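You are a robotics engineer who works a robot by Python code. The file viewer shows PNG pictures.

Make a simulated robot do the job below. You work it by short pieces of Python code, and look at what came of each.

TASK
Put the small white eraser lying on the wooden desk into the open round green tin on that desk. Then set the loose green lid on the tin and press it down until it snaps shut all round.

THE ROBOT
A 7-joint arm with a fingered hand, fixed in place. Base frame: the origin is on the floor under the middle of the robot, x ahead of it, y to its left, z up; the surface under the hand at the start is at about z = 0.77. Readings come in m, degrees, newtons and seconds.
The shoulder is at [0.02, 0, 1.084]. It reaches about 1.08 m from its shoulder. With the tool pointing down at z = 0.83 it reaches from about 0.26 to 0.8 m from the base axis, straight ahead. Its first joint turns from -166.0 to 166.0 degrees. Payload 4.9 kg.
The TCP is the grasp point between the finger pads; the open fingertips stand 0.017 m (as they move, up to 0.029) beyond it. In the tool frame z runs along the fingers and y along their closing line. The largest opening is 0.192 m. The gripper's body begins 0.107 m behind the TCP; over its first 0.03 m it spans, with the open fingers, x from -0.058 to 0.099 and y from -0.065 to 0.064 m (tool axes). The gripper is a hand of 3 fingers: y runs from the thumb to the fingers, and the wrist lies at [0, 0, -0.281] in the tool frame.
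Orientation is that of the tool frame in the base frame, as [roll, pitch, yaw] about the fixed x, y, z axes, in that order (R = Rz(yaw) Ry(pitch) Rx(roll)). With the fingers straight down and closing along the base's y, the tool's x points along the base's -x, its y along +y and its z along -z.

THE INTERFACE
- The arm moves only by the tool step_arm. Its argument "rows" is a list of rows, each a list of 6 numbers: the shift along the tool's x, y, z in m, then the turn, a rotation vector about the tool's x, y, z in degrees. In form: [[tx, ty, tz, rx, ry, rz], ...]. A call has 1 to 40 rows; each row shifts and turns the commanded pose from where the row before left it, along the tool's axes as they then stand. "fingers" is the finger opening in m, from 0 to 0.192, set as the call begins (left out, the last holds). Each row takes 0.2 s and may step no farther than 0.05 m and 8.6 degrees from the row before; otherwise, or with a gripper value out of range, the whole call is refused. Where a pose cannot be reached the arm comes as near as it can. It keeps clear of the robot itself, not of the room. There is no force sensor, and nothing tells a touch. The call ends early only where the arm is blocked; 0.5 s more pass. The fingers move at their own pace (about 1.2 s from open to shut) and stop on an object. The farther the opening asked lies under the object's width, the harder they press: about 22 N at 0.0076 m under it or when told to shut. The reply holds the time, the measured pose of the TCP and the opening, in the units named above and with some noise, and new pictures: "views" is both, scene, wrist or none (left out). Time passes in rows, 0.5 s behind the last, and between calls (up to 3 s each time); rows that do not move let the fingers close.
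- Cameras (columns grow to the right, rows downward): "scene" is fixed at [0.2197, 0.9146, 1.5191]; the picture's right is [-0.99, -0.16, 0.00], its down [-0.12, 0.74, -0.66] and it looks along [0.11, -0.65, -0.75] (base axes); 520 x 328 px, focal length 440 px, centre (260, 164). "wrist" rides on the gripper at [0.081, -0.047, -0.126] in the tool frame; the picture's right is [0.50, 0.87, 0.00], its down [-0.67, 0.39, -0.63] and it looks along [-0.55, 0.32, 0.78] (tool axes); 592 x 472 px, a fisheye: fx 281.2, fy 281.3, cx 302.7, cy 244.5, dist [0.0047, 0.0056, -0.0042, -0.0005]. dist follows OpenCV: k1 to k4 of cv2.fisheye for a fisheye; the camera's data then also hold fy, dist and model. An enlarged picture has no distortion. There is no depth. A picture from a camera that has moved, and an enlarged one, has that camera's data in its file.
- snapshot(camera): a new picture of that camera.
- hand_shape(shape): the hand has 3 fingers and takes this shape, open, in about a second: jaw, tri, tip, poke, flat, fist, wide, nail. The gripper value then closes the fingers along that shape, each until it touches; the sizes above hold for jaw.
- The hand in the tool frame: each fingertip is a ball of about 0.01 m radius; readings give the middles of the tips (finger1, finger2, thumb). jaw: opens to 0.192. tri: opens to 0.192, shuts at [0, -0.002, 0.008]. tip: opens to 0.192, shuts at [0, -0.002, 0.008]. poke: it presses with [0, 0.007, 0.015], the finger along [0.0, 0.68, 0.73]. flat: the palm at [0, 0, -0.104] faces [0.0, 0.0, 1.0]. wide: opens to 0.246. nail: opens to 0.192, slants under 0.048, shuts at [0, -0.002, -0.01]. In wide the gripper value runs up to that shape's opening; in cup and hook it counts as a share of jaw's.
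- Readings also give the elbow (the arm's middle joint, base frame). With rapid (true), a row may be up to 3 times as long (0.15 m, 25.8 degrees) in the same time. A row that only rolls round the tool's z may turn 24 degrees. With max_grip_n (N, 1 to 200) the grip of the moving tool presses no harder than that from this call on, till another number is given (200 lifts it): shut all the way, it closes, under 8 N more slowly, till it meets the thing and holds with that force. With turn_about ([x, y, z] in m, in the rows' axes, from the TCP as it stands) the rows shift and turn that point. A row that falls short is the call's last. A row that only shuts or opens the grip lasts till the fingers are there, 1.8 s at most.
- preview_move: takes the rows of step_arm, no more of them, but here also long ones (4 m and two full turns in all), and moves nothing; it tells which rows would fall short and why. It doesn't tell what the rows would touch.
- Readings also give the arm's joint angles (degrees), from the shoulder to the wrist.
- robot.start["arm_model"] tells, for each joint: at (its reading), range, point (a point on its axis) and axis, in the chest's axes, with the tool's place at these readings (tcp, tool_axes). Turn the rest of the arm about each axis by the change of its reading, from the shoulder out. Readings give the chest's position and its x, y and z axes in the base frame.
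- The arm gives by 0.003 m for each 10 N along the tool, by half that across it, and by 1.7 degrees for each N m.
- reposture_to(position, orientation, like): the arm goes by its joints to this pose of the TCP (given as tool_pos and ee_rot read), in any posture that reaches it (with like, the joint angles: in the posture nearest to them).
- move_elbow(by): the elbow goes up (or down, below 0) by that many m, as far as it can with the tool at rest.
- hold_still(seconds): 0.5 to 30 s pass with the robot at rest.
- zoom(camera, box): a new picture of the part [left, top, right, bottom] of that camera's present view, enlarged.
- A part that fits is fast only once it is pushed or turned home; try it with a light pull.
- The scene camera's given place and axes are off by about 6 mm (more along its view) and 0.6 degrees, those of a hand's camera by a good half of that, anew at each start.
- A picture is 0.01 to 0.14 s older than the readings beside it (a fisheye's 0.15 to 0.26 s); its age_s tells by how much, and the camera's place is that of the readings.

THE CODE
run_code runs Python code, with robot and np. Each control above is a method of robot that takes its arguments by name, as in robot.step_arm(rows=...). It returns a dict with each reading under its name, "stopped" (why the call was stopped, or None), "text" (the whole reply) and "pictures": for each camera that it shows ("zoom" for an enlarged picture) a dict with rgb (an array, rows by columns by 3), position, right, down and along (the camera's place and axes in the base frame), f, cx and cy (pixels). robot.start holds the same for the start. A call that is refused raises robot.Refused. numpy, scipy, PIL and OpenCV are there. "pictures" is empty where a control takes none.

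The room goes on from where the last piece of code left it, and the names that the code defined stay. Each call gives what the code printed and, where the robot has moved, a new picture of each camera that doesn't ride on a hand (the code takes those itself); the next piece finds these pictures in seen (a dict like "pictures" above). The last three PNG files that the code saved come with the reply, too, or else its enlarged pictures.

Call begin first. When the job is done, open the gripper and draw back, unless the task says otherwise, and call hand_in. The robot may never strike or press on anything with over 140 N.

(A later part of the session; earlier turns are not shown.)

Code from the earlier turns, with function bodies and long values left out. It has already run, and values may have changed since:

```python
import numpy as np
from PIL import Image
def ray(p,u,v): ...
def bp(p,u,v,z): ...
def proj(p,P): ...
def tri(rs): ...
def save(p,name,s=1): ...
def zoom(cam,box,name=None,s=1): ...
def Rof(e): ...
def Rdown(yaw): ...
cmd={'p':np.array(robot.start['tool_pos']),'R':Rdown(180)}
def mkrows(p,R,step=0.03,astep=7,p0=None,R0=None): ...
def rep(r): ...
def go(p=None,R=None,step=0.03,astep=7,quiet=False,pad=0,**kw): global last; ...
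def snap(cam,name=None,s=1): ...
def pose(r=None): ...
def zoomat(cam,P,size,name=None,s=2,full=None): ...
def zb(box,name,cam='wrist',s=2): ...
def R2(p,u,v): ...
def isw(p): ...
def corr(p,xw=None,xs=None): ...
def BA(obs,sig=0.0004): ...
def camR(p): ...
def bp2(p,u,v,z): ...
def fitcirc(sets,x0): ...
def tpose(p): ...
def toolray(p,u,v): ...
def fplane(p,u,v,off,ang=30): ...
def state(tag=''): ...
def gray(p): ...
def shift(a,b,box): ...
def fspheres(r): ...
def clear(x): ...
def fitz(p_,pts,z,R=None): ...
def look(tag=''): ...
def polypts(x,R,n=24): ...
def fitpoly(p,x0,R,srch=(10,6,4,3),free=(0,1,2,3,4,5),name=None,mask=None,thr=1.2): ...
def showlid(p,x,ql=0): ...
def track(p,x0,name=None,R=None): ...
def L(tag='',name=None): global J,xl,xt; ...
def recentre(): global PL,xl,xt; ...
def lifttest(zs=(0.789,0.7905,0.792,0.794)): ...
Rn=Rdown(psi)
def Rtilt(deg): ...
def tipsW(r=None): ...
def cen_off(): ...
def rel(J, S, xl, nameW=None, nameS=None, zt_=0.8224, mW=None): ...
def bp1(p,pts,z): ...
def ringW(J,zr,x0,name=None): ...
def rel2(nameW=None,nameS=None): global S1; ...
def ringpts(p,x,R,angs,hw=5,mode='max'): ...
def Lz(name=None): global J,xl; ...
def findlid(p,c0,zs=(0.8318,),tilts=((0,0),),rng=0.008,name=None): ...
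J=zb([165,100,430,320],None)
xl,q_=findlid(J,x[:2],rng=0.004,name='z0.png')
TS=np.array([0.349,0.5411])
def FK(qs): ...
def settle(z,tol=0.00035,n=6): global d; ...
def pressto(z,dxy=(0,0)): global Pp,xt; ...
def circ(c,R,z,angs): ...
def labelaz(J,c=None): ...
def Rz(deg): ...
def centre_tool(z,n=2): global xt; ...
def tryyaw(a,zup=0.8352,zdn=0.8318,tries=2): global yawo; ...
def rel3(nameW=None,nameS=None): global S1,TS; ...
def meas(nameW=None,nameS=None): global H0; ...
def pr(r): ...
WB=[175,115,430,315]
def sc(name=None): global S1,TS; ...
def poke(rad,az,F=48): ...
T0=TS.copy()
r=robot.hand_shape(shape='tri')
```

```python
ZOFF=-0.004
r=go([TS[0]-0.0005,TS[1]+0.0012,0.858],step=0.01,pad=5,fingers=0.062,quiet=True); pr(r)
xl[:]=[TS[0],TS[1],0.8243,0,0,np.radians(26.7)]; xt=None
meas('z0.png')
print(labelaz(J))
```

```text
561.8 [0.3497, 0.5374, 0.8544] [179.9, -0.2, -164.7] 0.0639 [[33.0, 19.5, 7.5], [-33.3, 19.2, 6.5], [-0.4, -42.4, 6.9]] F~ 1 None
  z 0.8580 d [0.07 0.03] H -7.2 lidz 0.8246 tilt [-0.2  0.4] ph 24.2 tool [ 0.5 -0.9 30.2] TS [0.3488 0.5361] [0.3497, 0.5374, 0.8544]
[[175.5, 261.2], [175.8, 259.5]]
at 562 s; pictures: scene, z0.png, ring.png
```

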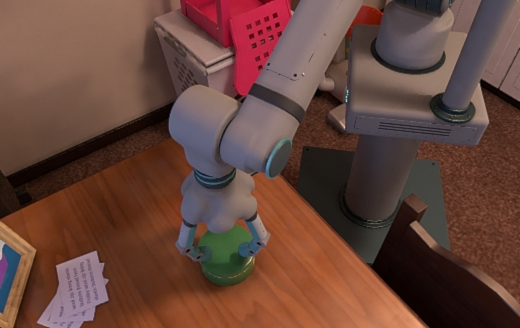

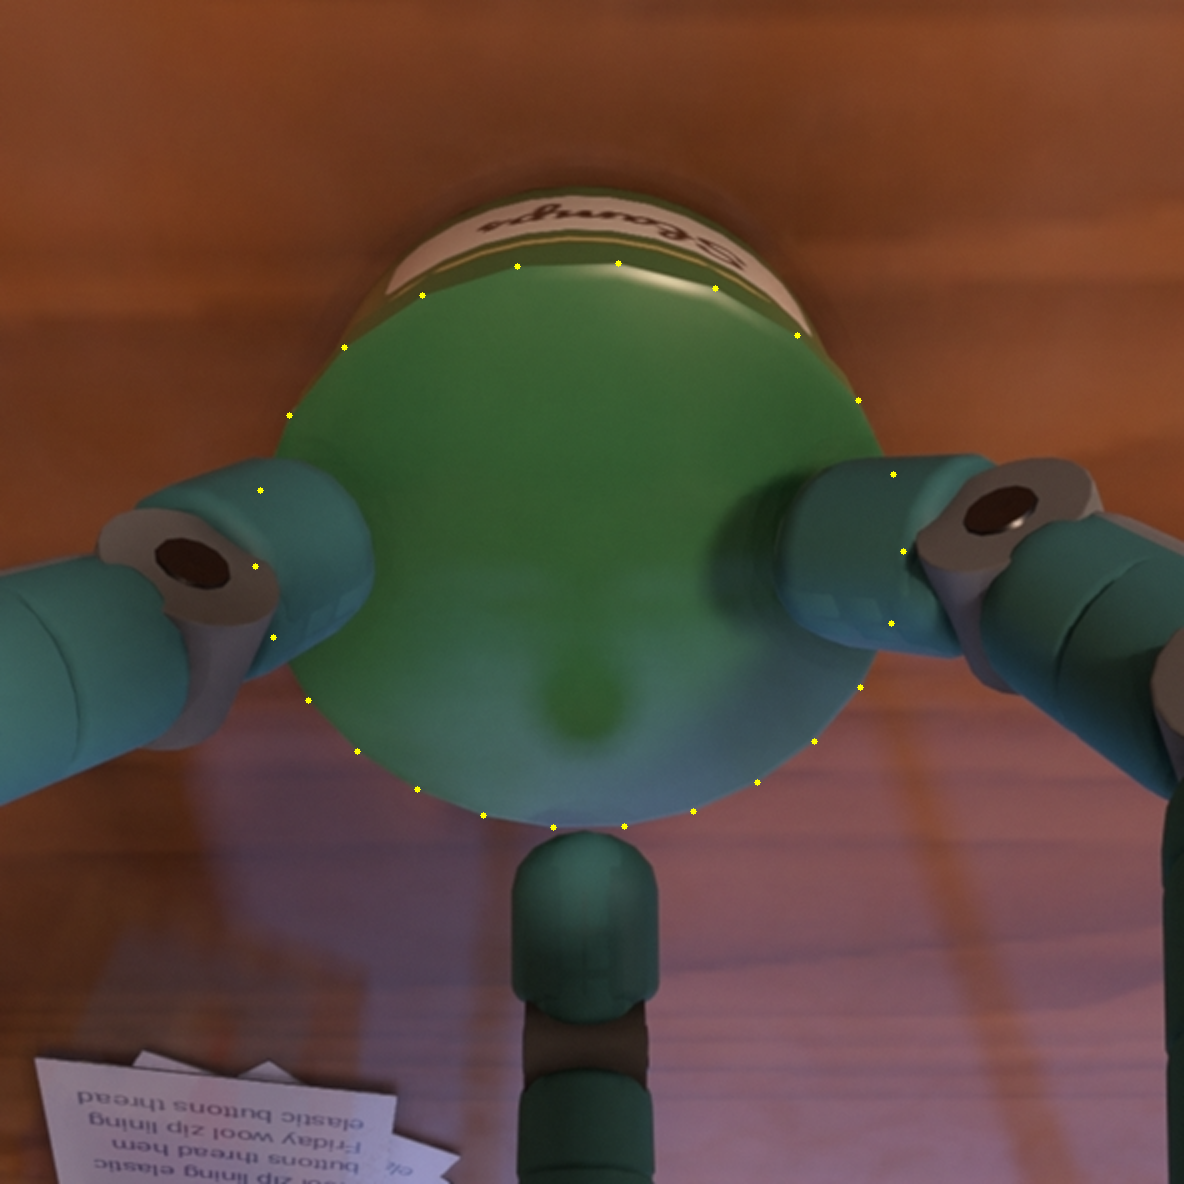

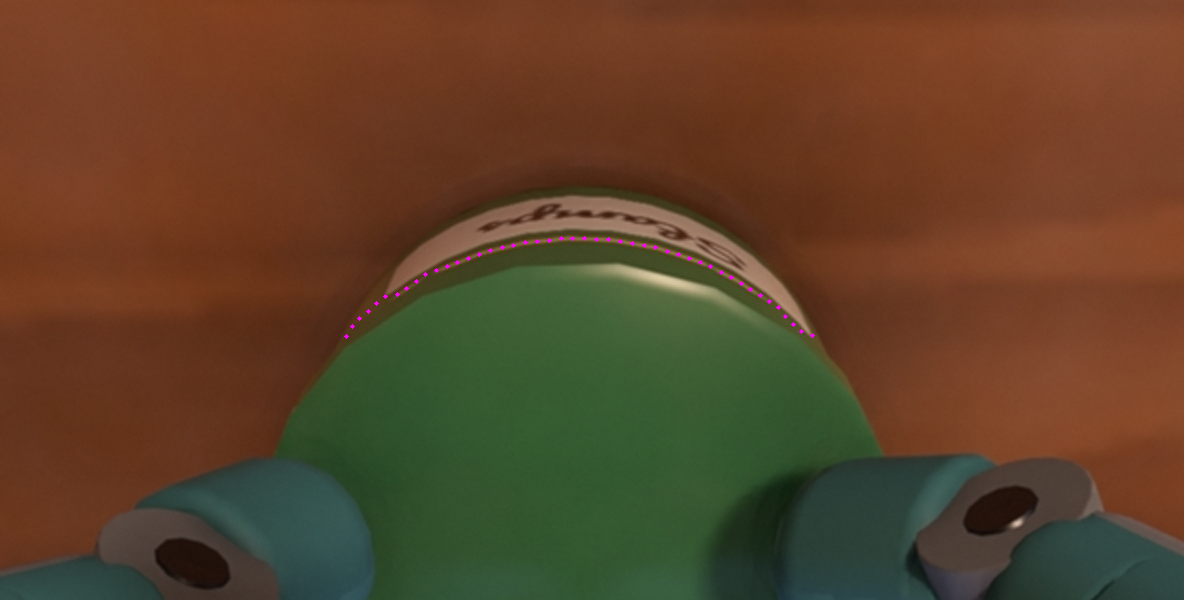

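```python
x_,y_=cmd['p'][0]-0.0008,cmd['p'][1]-0.0012
go([x_,y_,0.847],step=0.003,pad=2,quiet=True)
for z in (0.841,0.836,0.832,0.829,0.8265,0.824):
    r=go([x_,y_,z],step=0.001,pad=7,quiet=True); pr(r)
    if r['stopped']: break
    if min(t[2] for t in r['fingertips'])<0.0055:
        r=robot.hold_still(seconds=3); last=r; pr(r)
        if min(t[2] for t in r['fingertips'])<0.005: break
xt=None; meas()
r=go([x_,y_,0.848],step=0.0008,pad=2,quiet=True); pr(r)
r=go([x_,y_,0.853],step=0.003,pad=2,quiet=True); pr(r)
r=go(fingers=0.118,pad=5,quiet=True); pr(r)
xt=None; meas('z0.png','s.png')
```

```text
566.2 [0.3494, 0.5355, 0.8421] [179.9, -0.1, -164.7] 0.0614 [[34.8, 20.0, 7.9], [-35.1, 19.9, 7.6], [-0.9, -41.2, 7.4]] F~ 17 None
569.1 [0.3493, 0.536, 0.8419] [-180.0, 0.2, -164.6] 0.0618 [[35.2, 20.2, 6.8], [-35.1, 19.9, 7.6], [-0.9, -41.2, 7.4]] F~ 33 None
571.4 [0.3493, 0.5384, 0.8439] [179.7, 0.0, -164.8] 0.0625 [[36.1, 19.8, 8.0], [-35.1, 19.9, 7.6], [0.2, -40.1, 6.7]] F~ 53 None
573.5 [0.3495, 0.5384, 0.8439] [179.8, 0.0, -164.7] 0.0616 [[35.4, 20.2, 7.6], [-35.1, 19.9, 7.6], [-0.2, -41.2, 8.0]] F~ 63 None
575.6 [0.3499, 0.5376, 0.8427] [179.7, -0.1, -164.6] 0.061 [[35.4, 20.2, 7.6], [-35.1, 19.9, 7.6], [0.0, -39.5, 8.1]] F~ 67 None
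577.7 [0.3505, 0.5403, 0.8406] [179.7, 0.1, -164.7] 0.0617 [[35.4, 20.2, 7.6], [-35.1, 19.9, 7.6], [0.0, -40.9, 8.1]] F~ 69 None
  z 0.8240 d [-1.16 -0.09] H -11.4 lidz 0.8245 tilt [ 2.8 -2.2] ph 25.0 tool [ 3.6 -2.6 16.8] TS [0.348  0.5362] [0.3505, 0.5403, 0.8406]
584.2 [0.348, 0.5342, 0.8444] [179.9, -0.2, -164.7] 0.0622 [[35.4, 20.2, 7.6], [-34.6, 19.2, 7.8], [0.0, -40.9, 8.1]] F~ 1 None
585.1 [0.3477, 0.5353, 0.8489] [179.9, -0.2, -164.7] 0.0622 [[35.4, 20.2, 7.6], [-34.6, 19.2, 7.8], [0.0, -40.9, 8.1]] F~ 0 None
587.1 [0.3477, 0.5353, 0.8488] [179.9, -0.2, -164.7] 0.1179 [[59.6, 34.5, 7.7], [-60.1, 34.3, 7.2], [-0.2, -69.0, 8.1]] F~ -1 None
  z 0.8530 d [-0.65  0.6 ] H -16.0 lidz 0.8257 tilt [ 2.5 -2.3] ph 23.5 tool [-0.5  1.6 24.5] TS [0.3482 0.5368] [0.3477, 0.5353, 0.8488]
at 587 s; pictures: scene, z0.png, ring.png, s.png
```

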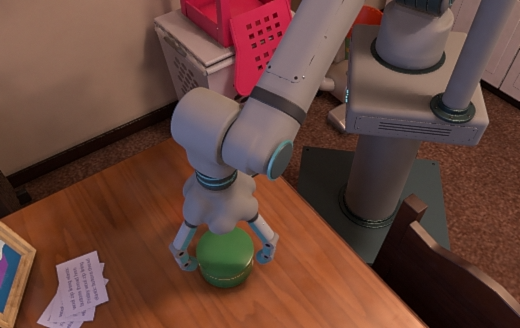

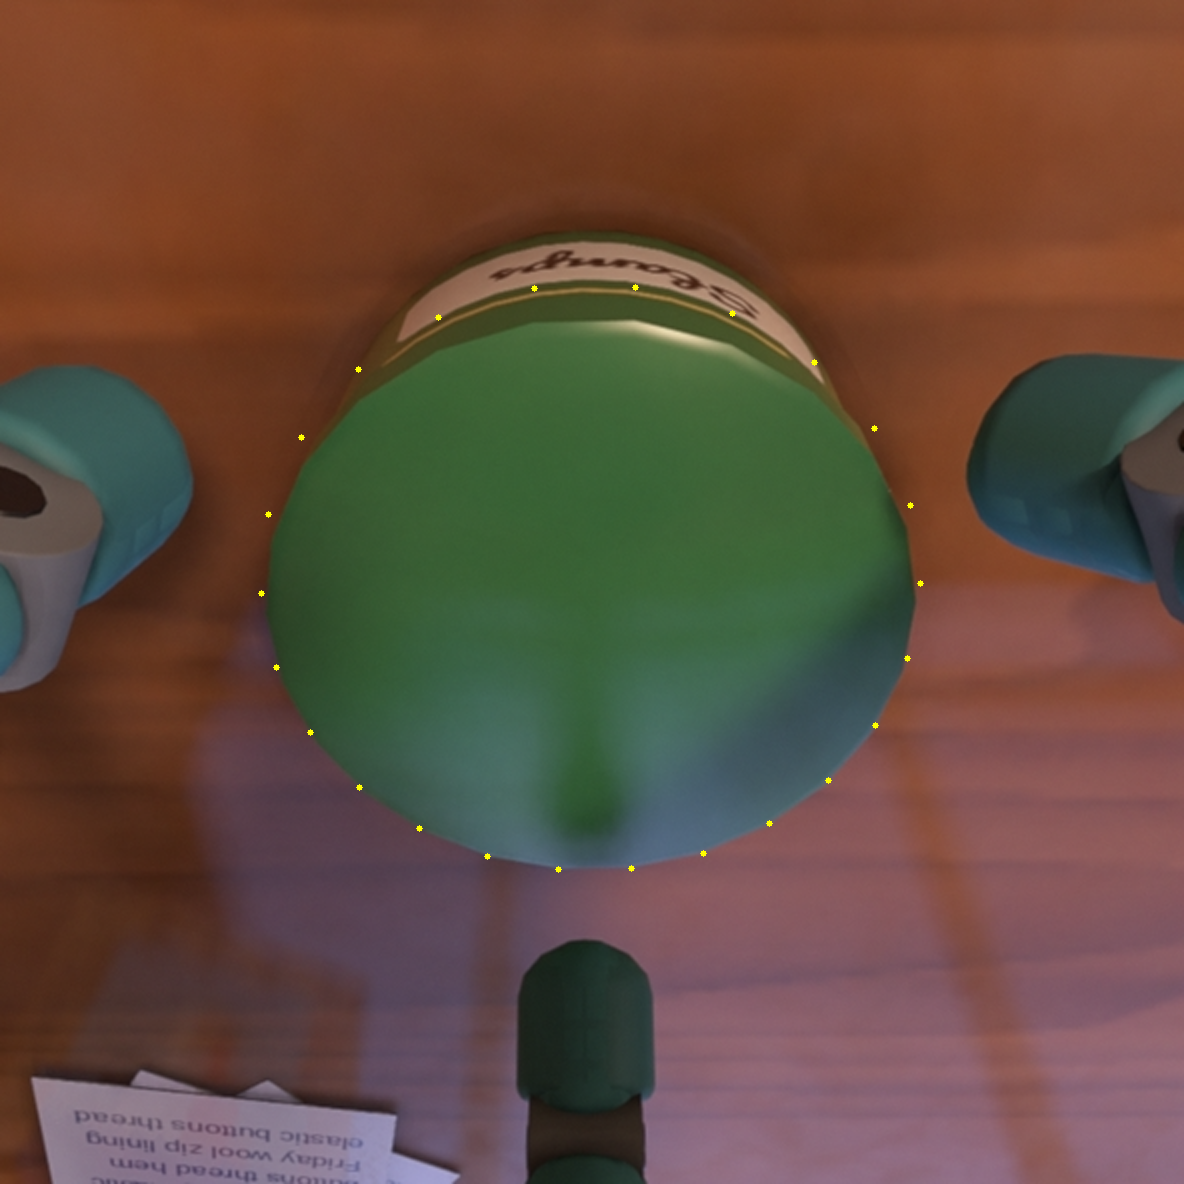

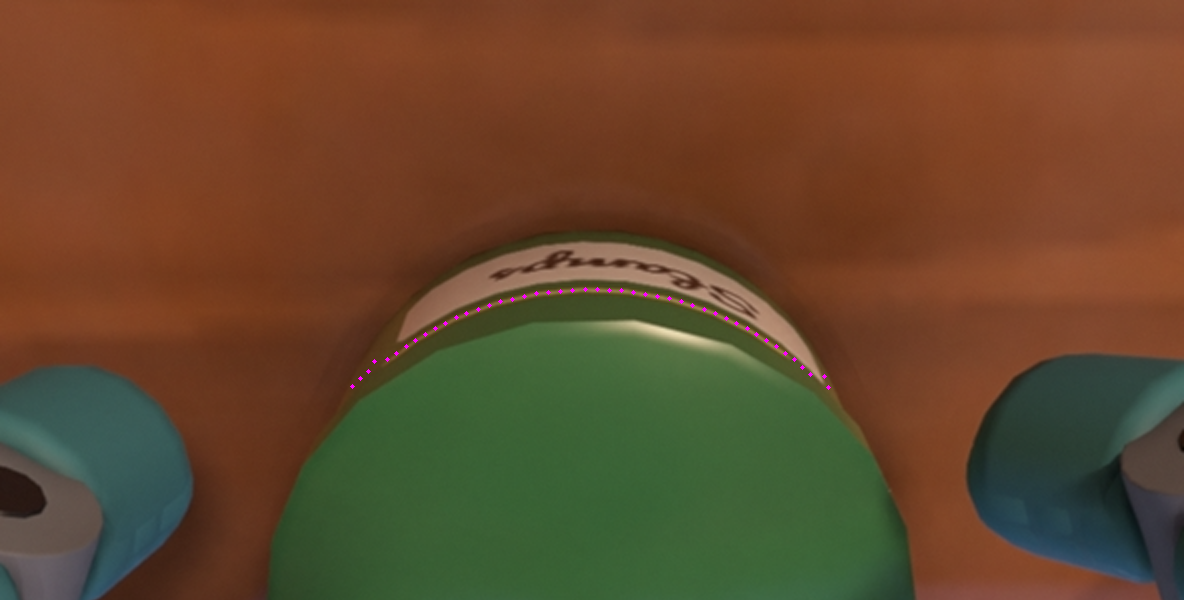

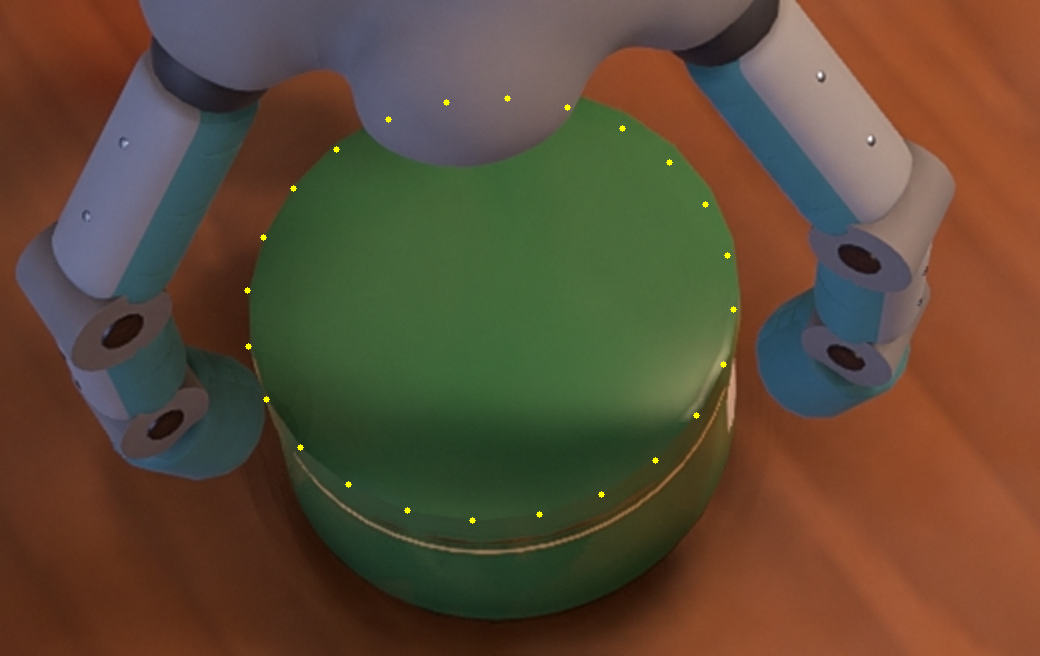

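```python
J=zb(WB,None)
c_=[track(J,np.array([TS[0]+dx,TS[1]+dy,z,0,0,np.radians(24)])) for dx in (-0.002,0,0.002) for dy in (-0.002,0,0.002) for z in (0.8235,0.8255)]
xb,qb=max(c_,key=lambda t:t[1]); print(xb[:3],np.degrees(xb[3:]),qb)
xl=xb.copy(); xt=None; H0=-0.0074
meas(); meas('z0.png','s.png'); print(labelaz(J))
```

```text
[0.35058122 0.5386701  0.82505319] [-0.11562595  0.22211896 23.70635457] 0.9930555555555556
  z 0.8530 d [-1.42 -0.66] H -10.8 lidz 0.8250 tilt [-0.1  0.2] ph 23.6 tool [-3.6  3.4 25.1] TS [0.3472 0.5368] [0.3477, 0.5353, 0.8488]
  z 0.8530 d [-0.12 -0.01] H -8.0 lidz 0.8251 tilt [-0.1  0.2] ph 23.7 tool [-3.6  3.4 25.1] TS [0.3501 0.5395] [0.3477, 0.5353, 0.8488]
[[175.2, 261.8], [175.8, 261.2]]
at 587 s; pictures: z0.png, ring.png, s.png
```

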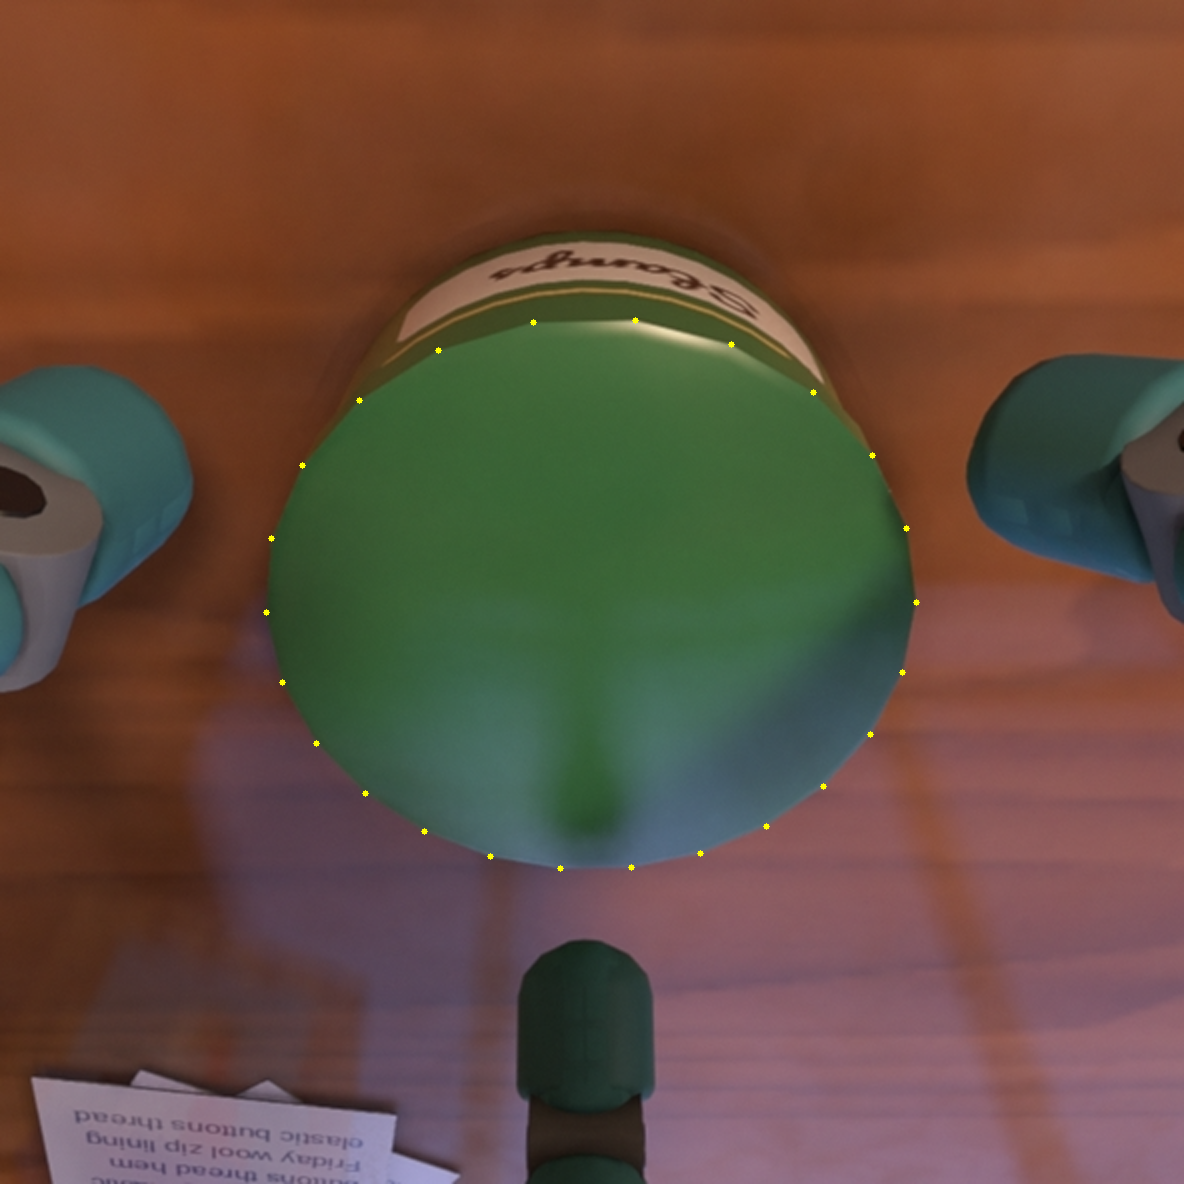

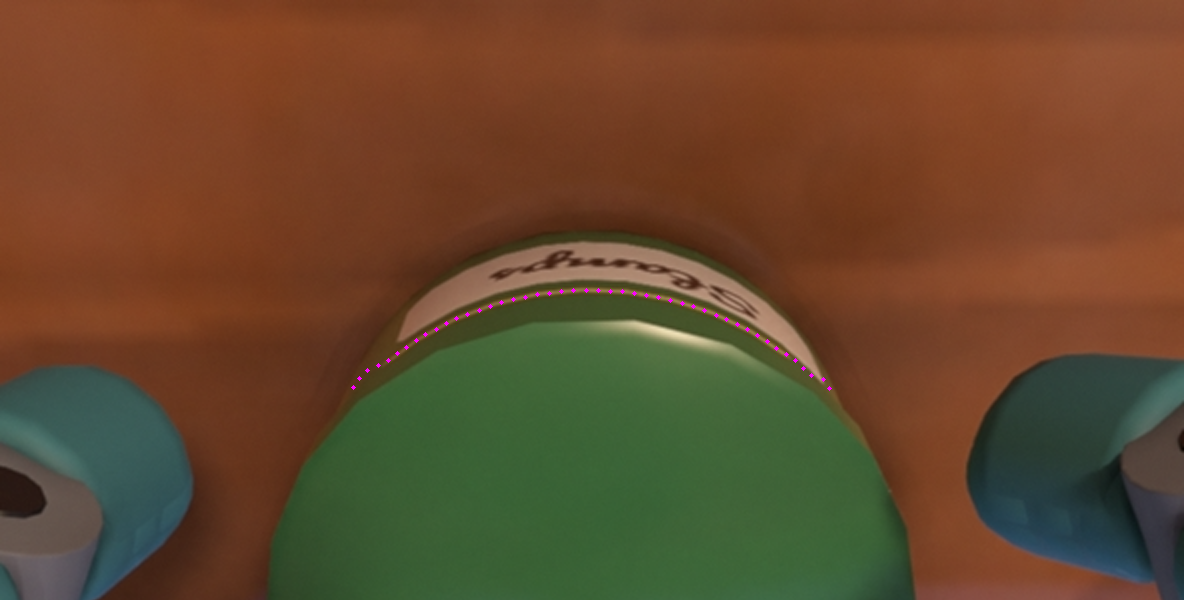

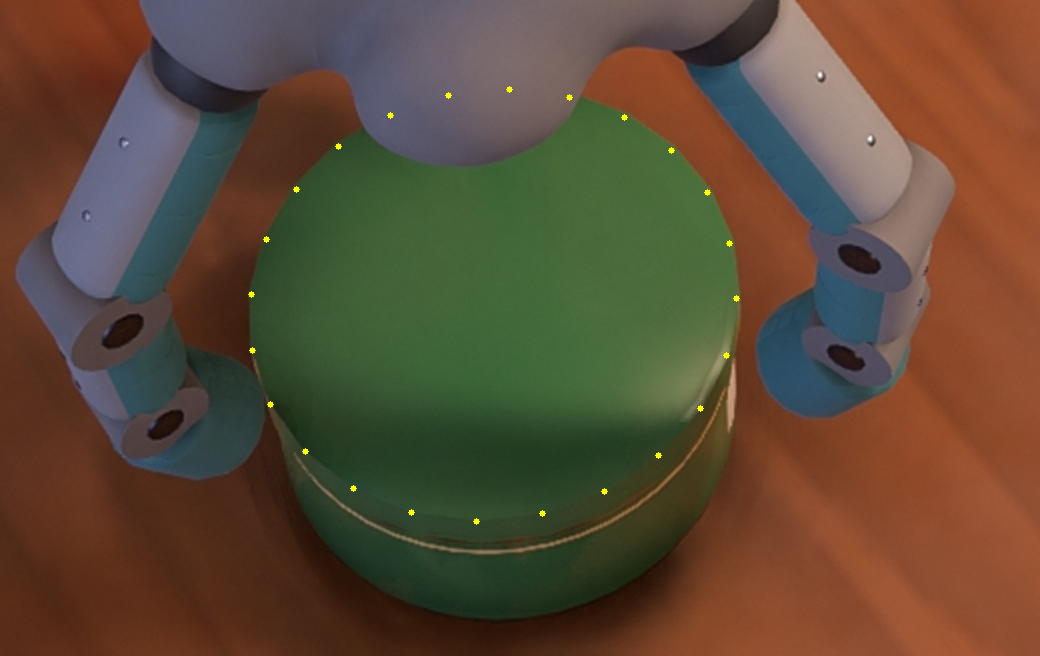

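```python
meas()
go([cmd['p'][0],cmd['p'][1],0.93],step=0.015,quiet=True)
r=go([0.27,0.51,1.06],step=0.025,pad=3,fingers=0.192,quiet=True); pr(r)
r=robot.hold_still(seconds=2); last=r
PH=23.7; sc('z0.png')
s=snap('scene'); s0=robot.start['pictures']['scene']
Image.fromarray(np.vstack([s0['rgb'],s['rgb']])).resize((936,1180),Image.BICUBIC).save('s.png')
w=snap('wrist'); save(w,'w.png',1.5)
```

```text
z 0.8530 d [-0.11  0.05] H -7.4 lidz 0.8250 tilt [-0.1  0.2] ph 23.7 tool [-3.6  3.5 25.2] TS [0.3502 0.5395] [0.3477, 0.5353, 0.8488]
590.8 [0.2697, 0.5101, 1.0553] [179.9, -0.1, -164.7] 0.1912 [[90.8, 53.2, 8.2], [-90.0, 53.1, 6.9], [0.2, -106.1, 8.1]] F~ -2 None
   tin [0.3502 0.5395] res 0.00 lid top 0.8249 ph 26.1 q 0.69
at 593 s; pictures: scene, z0.png, s.png, w.png
```

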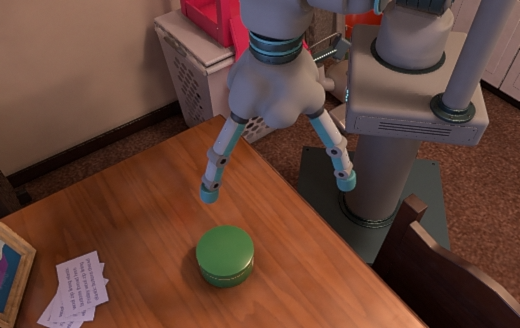

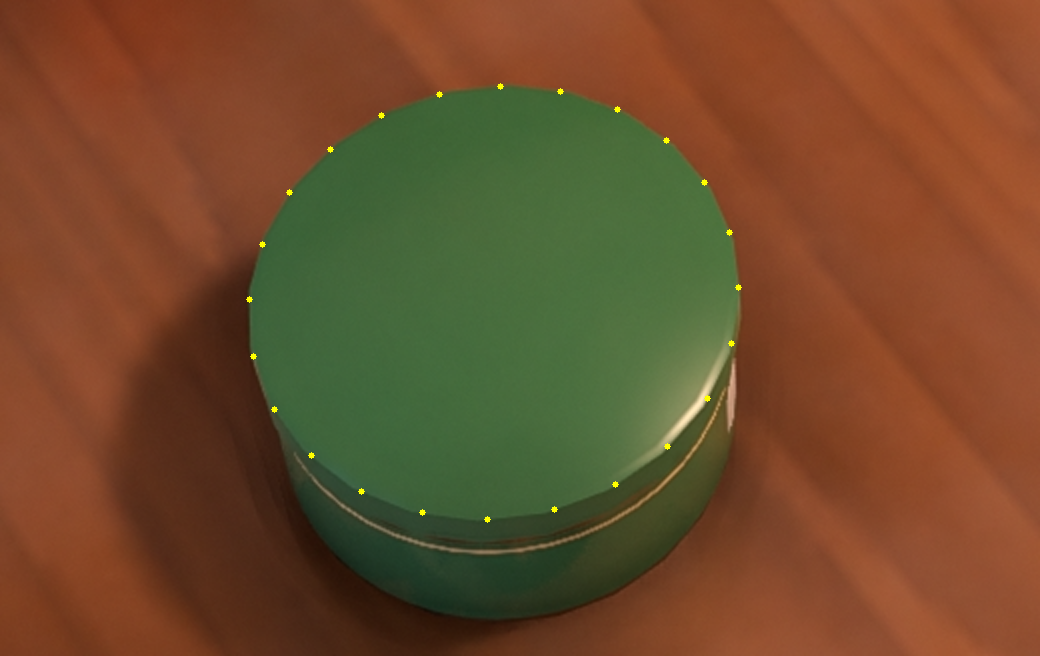

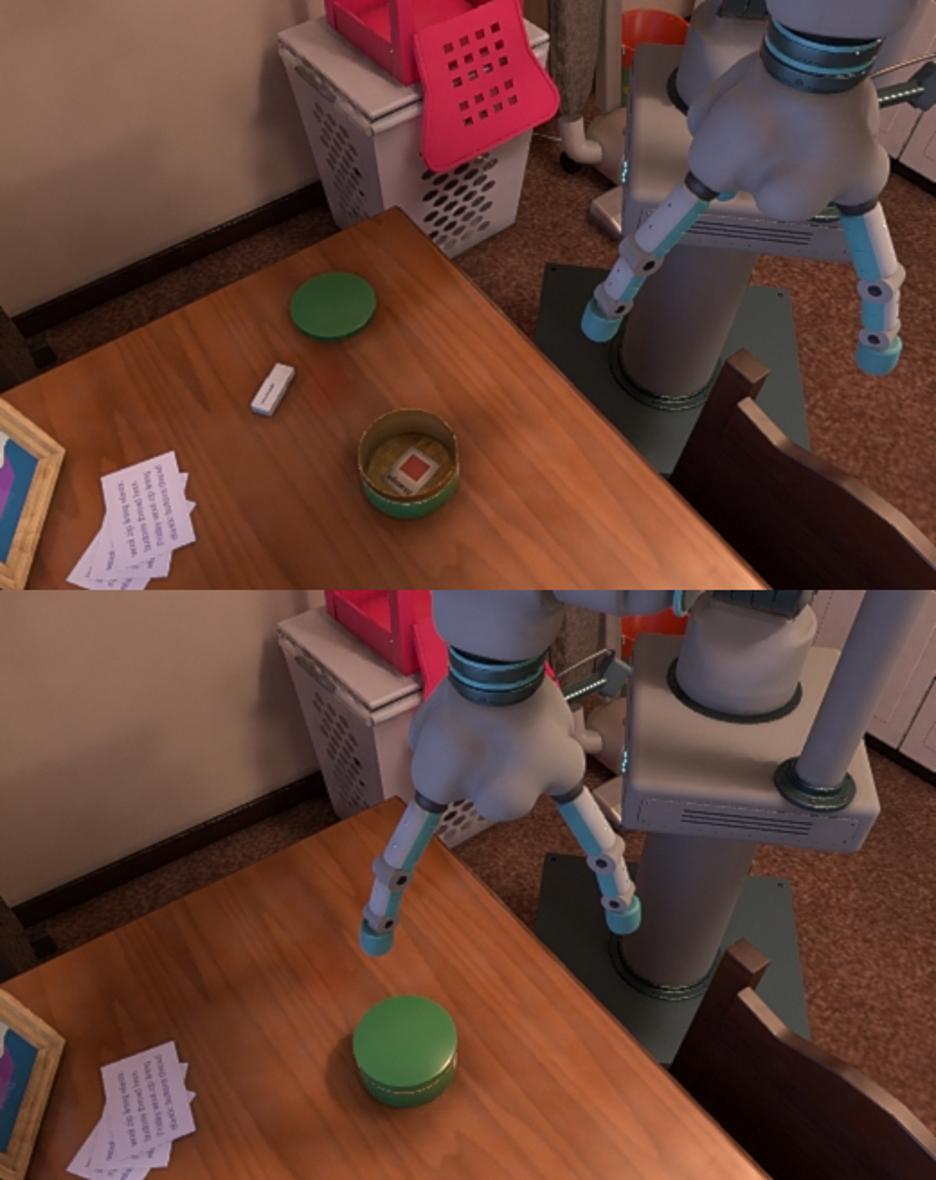

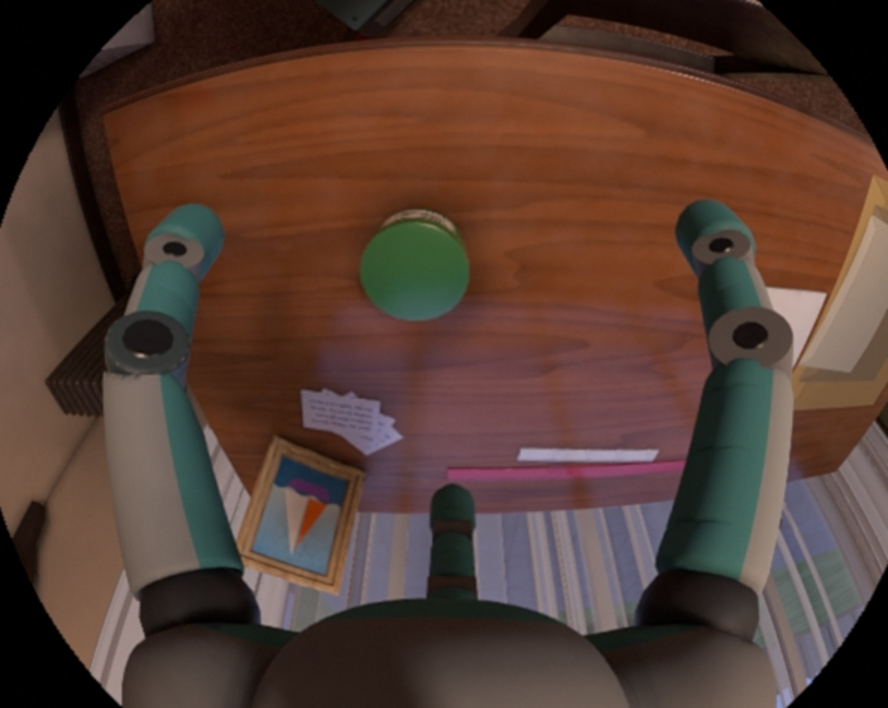

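Request:
hand_in()

```text
Handed in.
```

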